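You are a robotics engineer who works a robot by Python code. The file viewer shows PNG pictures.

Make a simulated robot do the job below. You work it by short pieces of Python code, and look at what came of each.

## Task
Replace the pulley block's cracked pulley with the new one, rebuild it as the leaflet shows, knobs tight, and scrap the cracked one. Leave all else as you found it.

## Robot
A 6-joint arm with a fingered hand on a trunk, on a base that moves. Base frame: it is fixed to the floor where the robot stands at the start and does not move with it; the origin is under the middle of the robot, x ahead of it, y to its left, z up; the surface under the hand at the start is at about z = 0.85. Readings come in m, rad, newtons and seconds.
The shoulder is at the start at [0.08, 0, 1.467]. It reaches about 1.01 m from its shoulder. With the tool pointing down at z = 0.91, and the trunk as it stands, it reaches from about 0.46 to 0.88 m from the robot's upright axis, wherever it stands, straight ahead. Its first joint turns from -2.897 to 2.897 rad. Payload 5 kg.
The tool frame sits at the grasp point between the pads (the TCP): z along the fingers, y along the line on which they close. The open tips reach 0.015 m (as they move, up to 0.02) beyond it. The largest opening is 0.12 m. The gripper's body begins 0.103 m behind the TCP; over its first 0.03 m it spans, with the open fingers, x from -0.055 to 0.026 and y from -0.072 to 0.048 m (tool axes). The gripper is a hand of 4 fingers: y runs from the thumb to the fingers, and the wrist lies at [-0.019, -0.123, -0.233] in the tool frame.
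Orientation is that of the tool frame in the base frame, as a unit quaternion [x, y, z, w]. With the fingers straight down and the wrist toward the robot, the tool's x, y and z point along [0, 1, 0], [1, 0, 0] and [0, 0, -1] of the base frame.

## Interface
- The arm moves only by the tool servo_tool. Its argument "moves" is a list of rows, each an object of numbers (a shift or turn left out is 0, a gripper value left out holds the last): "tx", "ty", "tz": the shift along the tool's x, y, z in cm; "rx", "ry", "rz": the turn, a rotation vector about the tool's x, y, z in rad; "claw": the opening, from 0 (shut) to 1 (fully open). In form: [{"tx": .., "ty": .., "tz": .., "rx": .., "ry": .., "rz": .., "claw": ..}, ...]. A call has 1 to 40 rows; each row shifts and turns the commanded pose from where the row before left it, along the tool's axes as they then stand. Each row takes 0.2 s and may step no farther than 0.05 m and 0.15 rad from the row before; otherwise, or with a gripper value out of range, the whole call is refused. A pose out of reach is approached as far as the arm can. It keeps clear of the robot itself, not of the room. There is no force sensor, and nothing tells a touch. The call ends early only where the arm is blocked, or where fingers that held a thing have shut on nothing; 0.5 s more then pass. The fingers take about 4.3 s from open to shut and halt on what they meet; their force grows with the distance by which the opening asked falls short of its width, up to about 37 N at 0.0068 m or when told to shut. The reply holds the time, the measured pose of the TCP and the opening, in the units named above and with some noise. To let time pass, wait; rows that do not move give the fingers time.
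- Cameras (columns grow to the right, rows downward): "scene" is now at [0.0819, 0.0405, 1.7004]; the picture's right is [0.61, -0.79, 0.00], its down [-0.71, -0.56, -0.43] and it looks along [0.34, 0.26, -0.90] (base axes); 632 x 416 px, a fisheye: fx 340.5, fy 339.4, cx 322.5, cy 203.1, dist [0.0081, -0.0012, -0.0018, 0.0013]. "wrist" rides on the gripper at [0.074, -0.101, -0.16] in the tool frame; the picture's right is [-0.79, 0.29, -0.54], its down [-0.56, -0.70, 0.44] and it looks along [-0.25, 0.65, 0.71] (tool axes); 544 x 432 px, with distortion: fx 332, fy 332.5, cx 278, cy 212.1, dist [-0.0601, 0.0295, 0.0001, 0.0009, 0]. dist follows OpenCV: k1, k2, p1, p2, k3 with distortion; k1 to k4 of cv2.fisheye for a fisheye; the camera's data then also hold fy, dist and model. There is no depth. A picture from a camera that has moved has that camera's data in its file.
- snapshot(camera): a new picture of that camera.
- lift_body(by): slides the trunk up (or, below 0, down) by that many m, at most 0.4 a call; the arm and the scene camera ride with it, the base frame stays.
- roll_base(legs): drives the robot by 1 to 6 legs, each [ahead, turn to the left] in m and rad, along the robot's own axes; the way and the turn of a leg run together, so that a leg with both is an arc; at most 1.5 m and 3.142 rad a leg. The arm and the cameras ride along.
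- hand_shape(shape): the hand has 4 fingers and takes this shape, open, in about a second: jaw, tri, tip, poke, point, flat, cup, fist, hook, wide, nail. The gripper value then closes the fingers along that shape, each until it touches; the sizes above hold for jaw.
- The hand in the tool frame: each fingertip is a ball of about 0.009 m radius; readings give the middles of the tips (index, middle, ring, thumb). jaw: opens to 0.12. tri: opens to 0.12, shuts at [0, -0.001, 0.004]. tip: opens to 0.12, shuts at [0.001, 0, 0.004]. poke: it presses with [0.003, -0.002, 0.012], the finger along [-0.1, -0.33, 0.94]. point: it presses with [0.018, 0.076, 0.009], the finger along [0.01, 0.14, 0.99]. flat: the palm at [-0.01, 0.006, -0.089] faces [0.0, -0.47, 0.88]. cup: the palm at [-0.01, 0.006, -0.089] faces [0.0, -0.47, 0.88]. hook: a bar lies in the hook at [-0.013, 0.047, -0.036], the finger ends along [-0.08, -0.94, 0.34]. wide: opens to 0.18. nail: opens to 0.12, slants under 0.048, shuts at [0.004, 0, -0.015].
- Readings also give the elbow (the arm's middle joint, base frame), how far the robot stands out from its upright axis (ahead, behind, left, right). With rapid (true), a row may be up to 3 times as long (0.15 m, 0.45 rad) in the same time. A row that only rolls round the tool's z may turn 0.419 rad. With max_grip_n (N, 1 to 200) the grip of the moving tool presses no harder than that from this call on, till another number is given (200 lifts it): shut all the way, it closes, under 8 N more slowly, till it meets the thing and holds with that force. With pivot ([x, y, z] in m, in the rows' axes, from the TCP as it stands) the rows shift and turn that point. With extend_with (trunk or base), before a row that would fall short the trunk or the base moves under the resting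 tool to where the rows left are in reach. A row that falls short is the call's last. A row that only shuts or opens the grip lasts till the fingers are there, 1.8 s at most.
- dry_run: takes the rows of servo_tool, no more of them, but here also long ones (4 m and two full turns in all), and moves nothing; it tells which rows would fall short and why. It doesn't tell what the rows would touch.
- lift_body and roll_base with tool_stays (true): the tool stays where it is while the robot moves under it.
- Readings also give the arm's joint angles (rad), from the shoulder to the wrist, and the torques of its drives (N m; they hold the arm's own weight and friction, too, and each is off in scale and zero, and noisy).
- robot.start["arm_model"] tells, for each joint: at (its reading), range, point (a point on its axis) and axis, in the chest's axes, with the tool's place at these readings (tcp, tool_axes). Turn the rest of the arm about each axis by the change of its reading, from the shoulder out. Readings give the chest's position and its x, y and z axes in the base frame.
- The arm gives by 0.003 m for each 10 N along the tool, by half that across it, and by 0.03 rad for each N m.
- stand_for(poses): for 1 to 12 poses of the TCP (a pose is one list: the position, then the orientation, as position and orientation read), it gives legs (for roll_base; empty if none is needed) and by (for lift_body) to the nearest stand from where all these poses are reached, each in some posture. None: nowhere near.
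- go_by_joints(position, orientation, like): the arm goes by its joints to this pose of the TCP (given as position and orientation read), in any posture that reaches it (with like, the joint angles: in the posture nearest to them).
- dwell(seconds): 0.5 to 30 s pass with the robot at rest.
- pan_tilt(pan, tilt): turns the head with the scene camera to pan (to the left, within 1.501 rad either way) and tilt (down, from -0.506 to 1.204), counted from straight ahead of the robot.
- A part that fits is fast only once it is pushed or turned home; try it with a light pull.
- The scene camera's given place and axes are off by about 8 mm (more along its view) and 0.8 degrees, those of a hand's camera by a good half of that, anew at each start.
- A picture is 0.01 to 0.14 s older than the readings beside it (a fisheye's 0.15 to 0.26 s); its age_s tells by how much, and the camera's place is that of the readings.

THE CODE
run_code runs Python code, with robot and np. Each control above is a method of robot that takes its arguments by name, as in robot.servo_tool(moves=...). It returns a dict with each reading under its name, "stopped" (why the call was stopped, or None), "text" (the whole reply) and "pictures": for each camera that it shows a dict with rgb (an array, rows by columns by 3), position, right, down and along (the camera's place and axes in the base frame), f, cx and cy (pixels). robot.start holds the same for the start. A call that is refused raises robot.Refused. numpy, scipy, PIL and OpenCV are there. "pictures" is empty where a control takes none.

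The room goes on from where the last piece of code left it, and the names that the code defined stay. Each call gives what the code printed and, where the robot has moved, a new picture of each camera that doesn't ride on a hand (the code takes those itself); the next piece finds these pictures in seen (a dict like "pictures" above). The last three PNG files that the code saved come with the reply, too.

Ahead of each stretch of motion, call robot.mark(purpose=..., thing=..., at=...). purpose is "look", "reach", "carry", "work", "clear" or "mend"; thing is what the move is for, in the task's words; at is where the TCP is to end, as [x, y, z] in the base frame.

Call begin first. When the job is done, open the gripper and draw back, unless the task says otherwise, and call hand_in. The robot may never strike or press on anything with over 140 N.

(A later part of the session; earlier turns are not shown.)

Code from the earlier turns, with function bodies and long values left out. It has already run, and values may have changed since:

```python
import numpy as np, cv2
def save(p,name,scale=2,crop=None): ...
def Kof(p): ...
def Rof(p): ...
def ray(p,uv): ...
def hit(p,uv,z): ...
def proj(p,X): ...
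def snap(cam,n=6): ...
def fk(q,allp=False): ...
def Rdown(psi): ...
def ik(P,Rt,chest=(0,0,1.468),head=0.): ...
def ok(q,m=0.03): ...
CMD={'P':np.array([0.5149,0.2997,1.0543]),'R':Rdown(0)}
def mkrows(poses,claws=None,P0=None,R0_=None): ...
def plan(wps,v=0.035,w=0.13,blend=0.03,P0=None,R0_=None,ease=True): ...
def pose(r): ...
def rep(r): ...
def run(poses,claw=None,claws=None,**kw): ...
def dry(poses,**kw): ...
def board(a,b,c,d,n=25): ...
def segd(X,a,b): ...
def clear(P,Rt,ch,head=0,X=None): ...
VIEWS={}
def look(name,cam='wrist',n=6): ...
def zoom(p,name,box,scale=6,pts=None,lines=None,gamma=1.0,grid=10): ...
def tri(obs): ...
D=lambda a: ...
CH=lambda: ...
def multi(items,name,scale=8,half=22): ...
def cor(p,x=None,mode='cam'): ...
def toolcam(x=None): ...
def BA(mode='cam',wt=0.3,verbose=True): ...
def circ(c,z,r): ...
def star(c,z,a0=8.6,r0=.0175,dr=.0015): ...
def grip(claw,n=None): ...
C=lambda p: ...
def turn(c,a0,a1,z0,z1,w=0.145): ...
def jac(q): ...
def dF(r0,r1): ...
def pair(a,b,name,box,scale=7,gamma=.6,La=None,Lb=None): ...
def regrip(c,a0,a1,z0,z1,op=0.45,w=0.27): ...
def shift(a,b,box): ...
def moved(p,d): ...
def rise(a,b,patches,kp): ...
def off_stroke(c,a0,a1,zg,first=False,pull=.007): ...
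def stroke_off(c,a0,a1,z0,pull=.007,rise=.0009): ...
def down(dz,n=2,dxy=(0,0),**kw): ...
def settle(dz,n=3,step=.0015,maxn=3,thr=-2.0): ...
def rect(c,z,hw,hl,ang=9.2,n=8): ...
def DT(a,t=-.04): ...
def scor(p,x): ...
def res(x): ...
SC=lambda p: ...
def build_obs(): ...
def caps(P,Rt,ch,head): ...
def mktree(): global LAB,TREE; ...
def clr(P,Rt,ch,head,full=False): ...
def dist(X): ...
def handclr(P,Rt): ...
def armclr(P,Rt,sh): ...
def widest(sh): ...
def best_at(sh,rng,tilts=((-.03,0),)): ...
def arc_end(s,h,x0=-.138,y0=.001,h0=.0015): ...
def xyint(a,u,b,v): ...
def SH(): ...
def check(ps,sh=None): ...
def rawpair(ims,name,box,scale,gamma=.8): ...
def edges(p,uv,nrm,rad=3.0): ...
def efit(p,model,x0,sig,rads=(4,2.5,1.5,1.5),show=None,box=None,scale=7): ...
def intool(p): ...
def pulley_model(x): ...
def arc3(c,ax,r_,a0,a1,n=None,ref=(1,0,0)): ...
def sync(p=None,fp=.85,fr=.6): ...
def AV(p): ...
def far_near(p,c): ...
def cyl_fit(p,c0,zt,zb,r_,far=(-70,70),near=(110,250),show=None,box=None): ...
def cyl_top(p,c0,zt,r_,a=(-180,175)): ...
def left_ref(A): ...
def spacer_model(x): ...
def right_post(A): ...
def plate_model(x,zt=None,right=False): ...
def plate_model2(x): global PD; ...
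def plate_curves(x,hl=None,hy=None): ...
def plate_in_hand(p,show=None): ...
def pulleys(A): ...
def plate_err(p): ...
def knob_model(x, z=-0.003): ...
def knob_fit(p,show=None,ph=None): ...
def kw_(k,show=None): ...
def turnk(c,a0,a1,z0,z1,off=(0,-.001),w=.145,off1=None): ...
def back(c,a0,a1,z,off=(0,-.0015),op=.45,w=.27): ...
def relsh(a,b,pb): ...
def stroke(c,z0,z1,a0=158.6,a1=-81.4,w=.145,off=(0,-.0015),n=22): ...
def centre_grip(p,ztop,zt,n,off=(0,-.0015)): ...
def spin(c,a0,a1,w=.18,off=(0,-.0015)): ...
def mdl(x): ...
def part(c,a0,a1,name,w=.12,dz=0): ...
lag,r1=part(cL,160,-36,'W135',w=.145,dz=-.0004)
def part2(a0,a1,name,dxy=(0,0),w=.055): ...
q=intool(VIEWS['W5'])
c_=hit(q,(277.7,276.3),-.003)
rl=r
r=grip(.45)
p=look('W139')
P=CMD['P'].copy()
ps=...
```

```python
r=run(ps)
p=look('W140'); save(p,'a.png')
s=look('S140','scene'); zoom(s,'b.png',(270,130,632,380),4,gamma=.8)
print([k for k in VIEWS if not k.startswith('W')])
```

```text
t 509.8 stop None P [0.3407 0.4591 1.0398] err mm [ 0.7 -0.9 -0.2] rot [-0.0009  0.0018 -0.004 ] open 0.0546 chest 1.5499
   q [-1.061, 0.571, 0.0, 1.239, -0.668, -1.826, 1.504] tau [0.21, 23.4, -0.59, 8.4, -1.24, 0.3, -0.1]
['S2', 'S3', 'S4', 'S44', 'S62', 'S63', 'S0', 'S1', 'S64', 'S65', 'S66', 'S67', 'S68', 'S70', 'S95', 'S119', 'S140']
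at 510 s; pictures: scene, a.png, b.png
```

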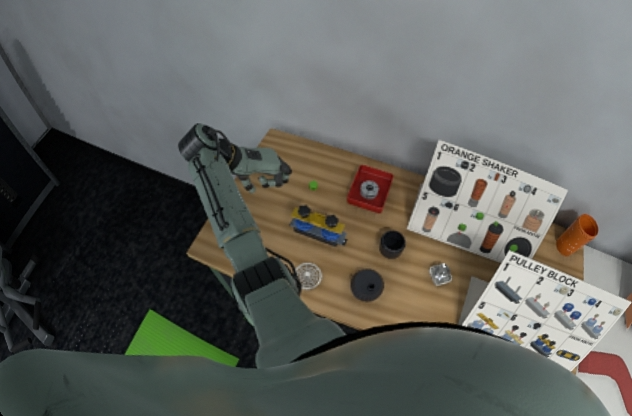

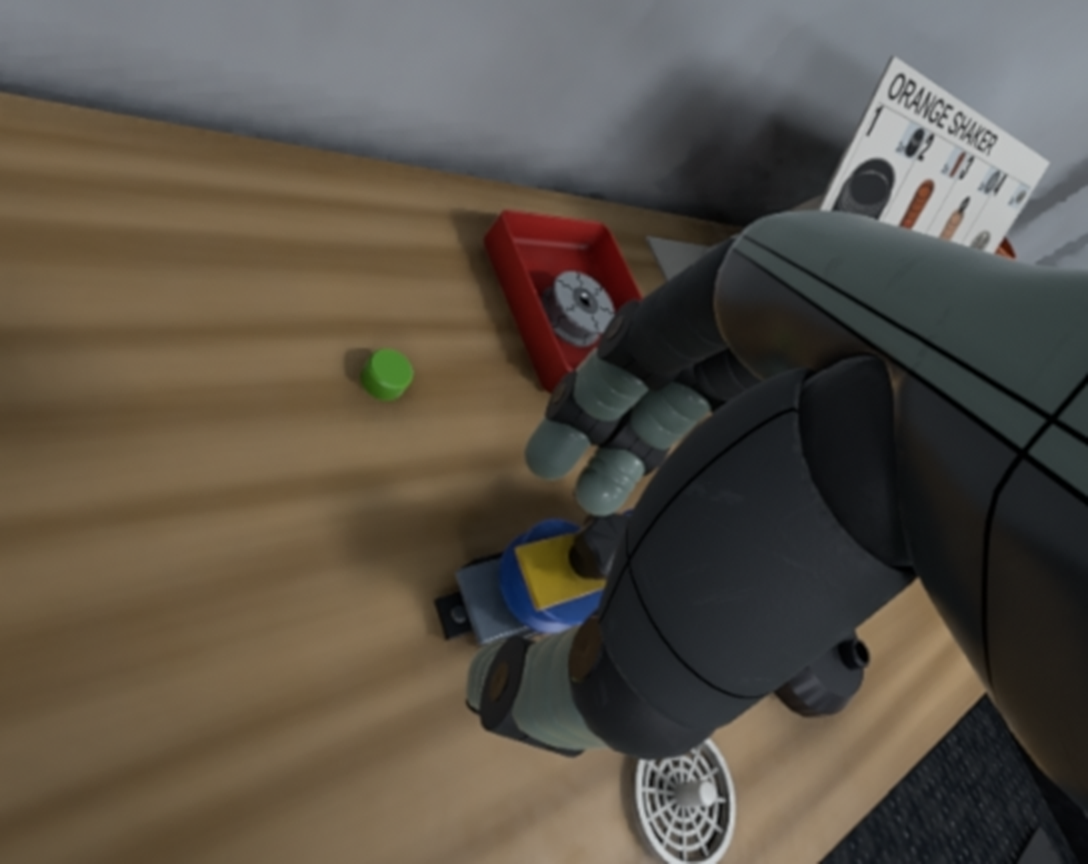

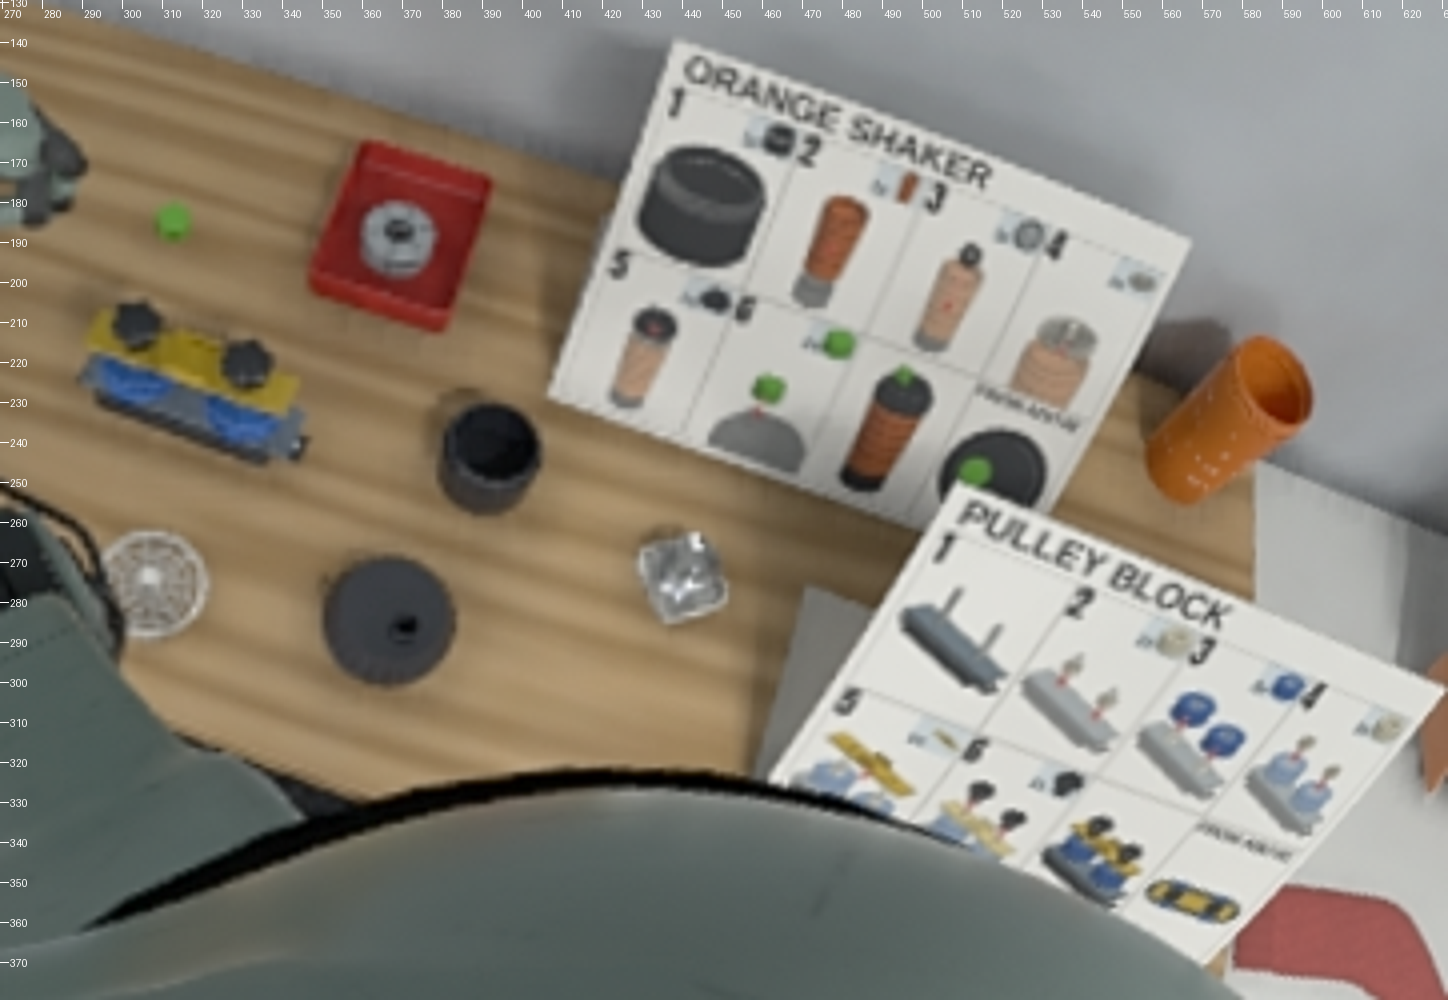

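```python
rawpair([VIEWS['S4'],VIEWS['S140']],'a.png',(180,110,632,400),2)
rawpair([VIEWS['S0'],VIEWS['S2']],'b.png',(0,0,632,416),1)
```

```text
at 510 s; pictures: a.png, b.png
```

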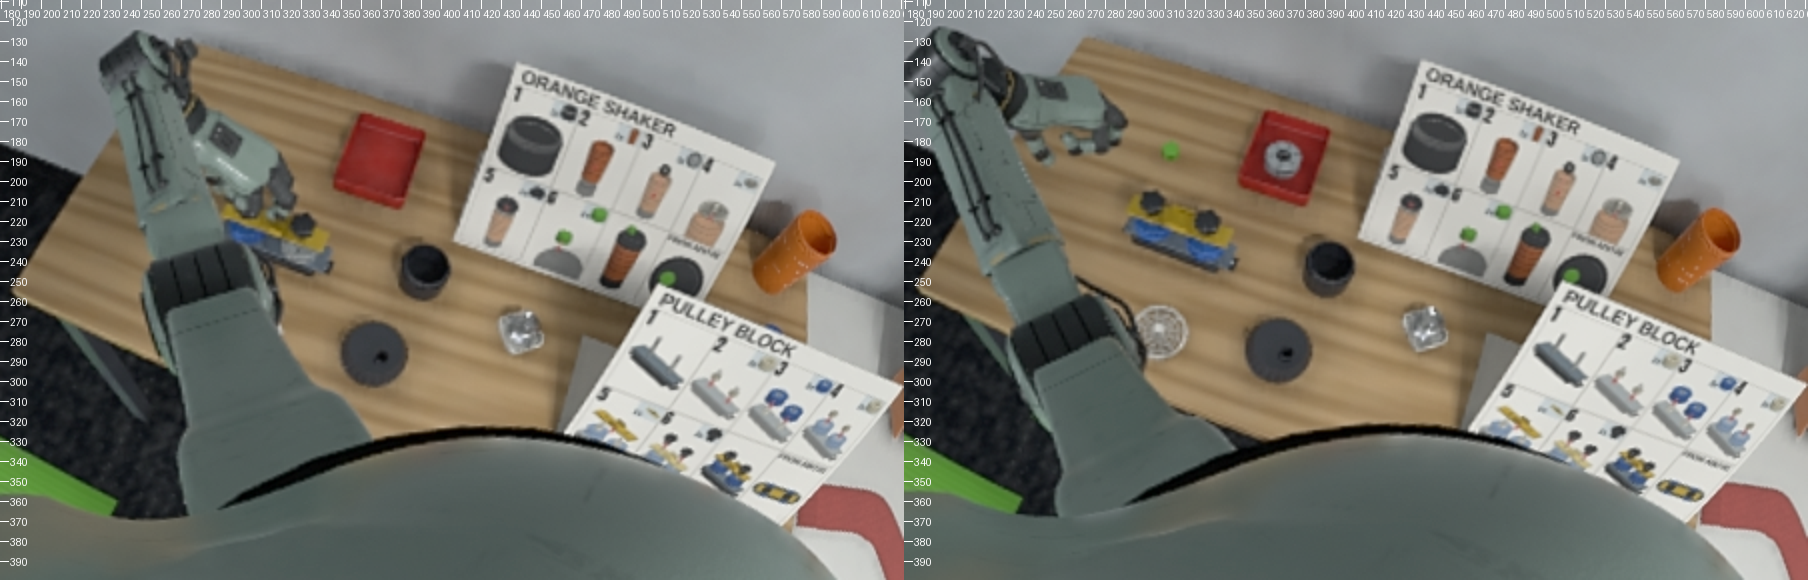

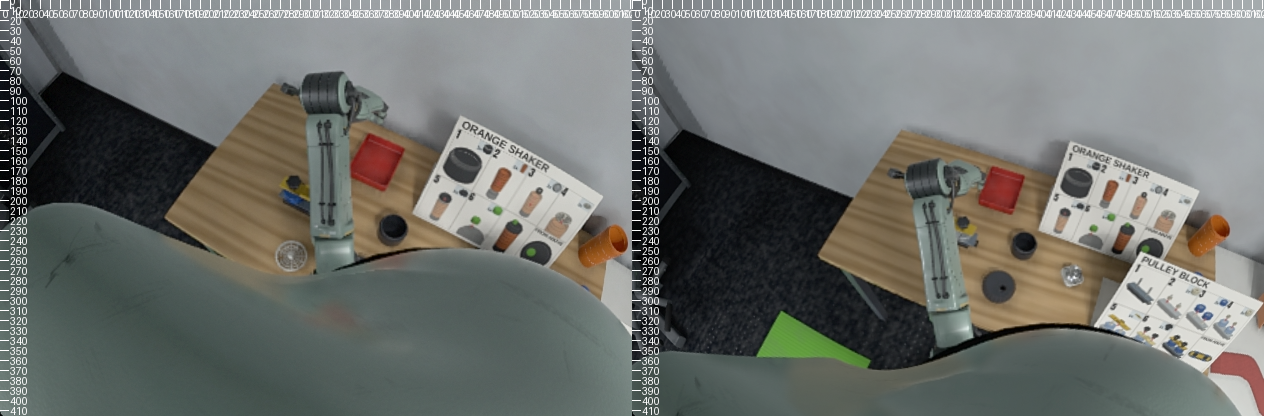

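Request:
hand_in()

```text
Handed in.
```

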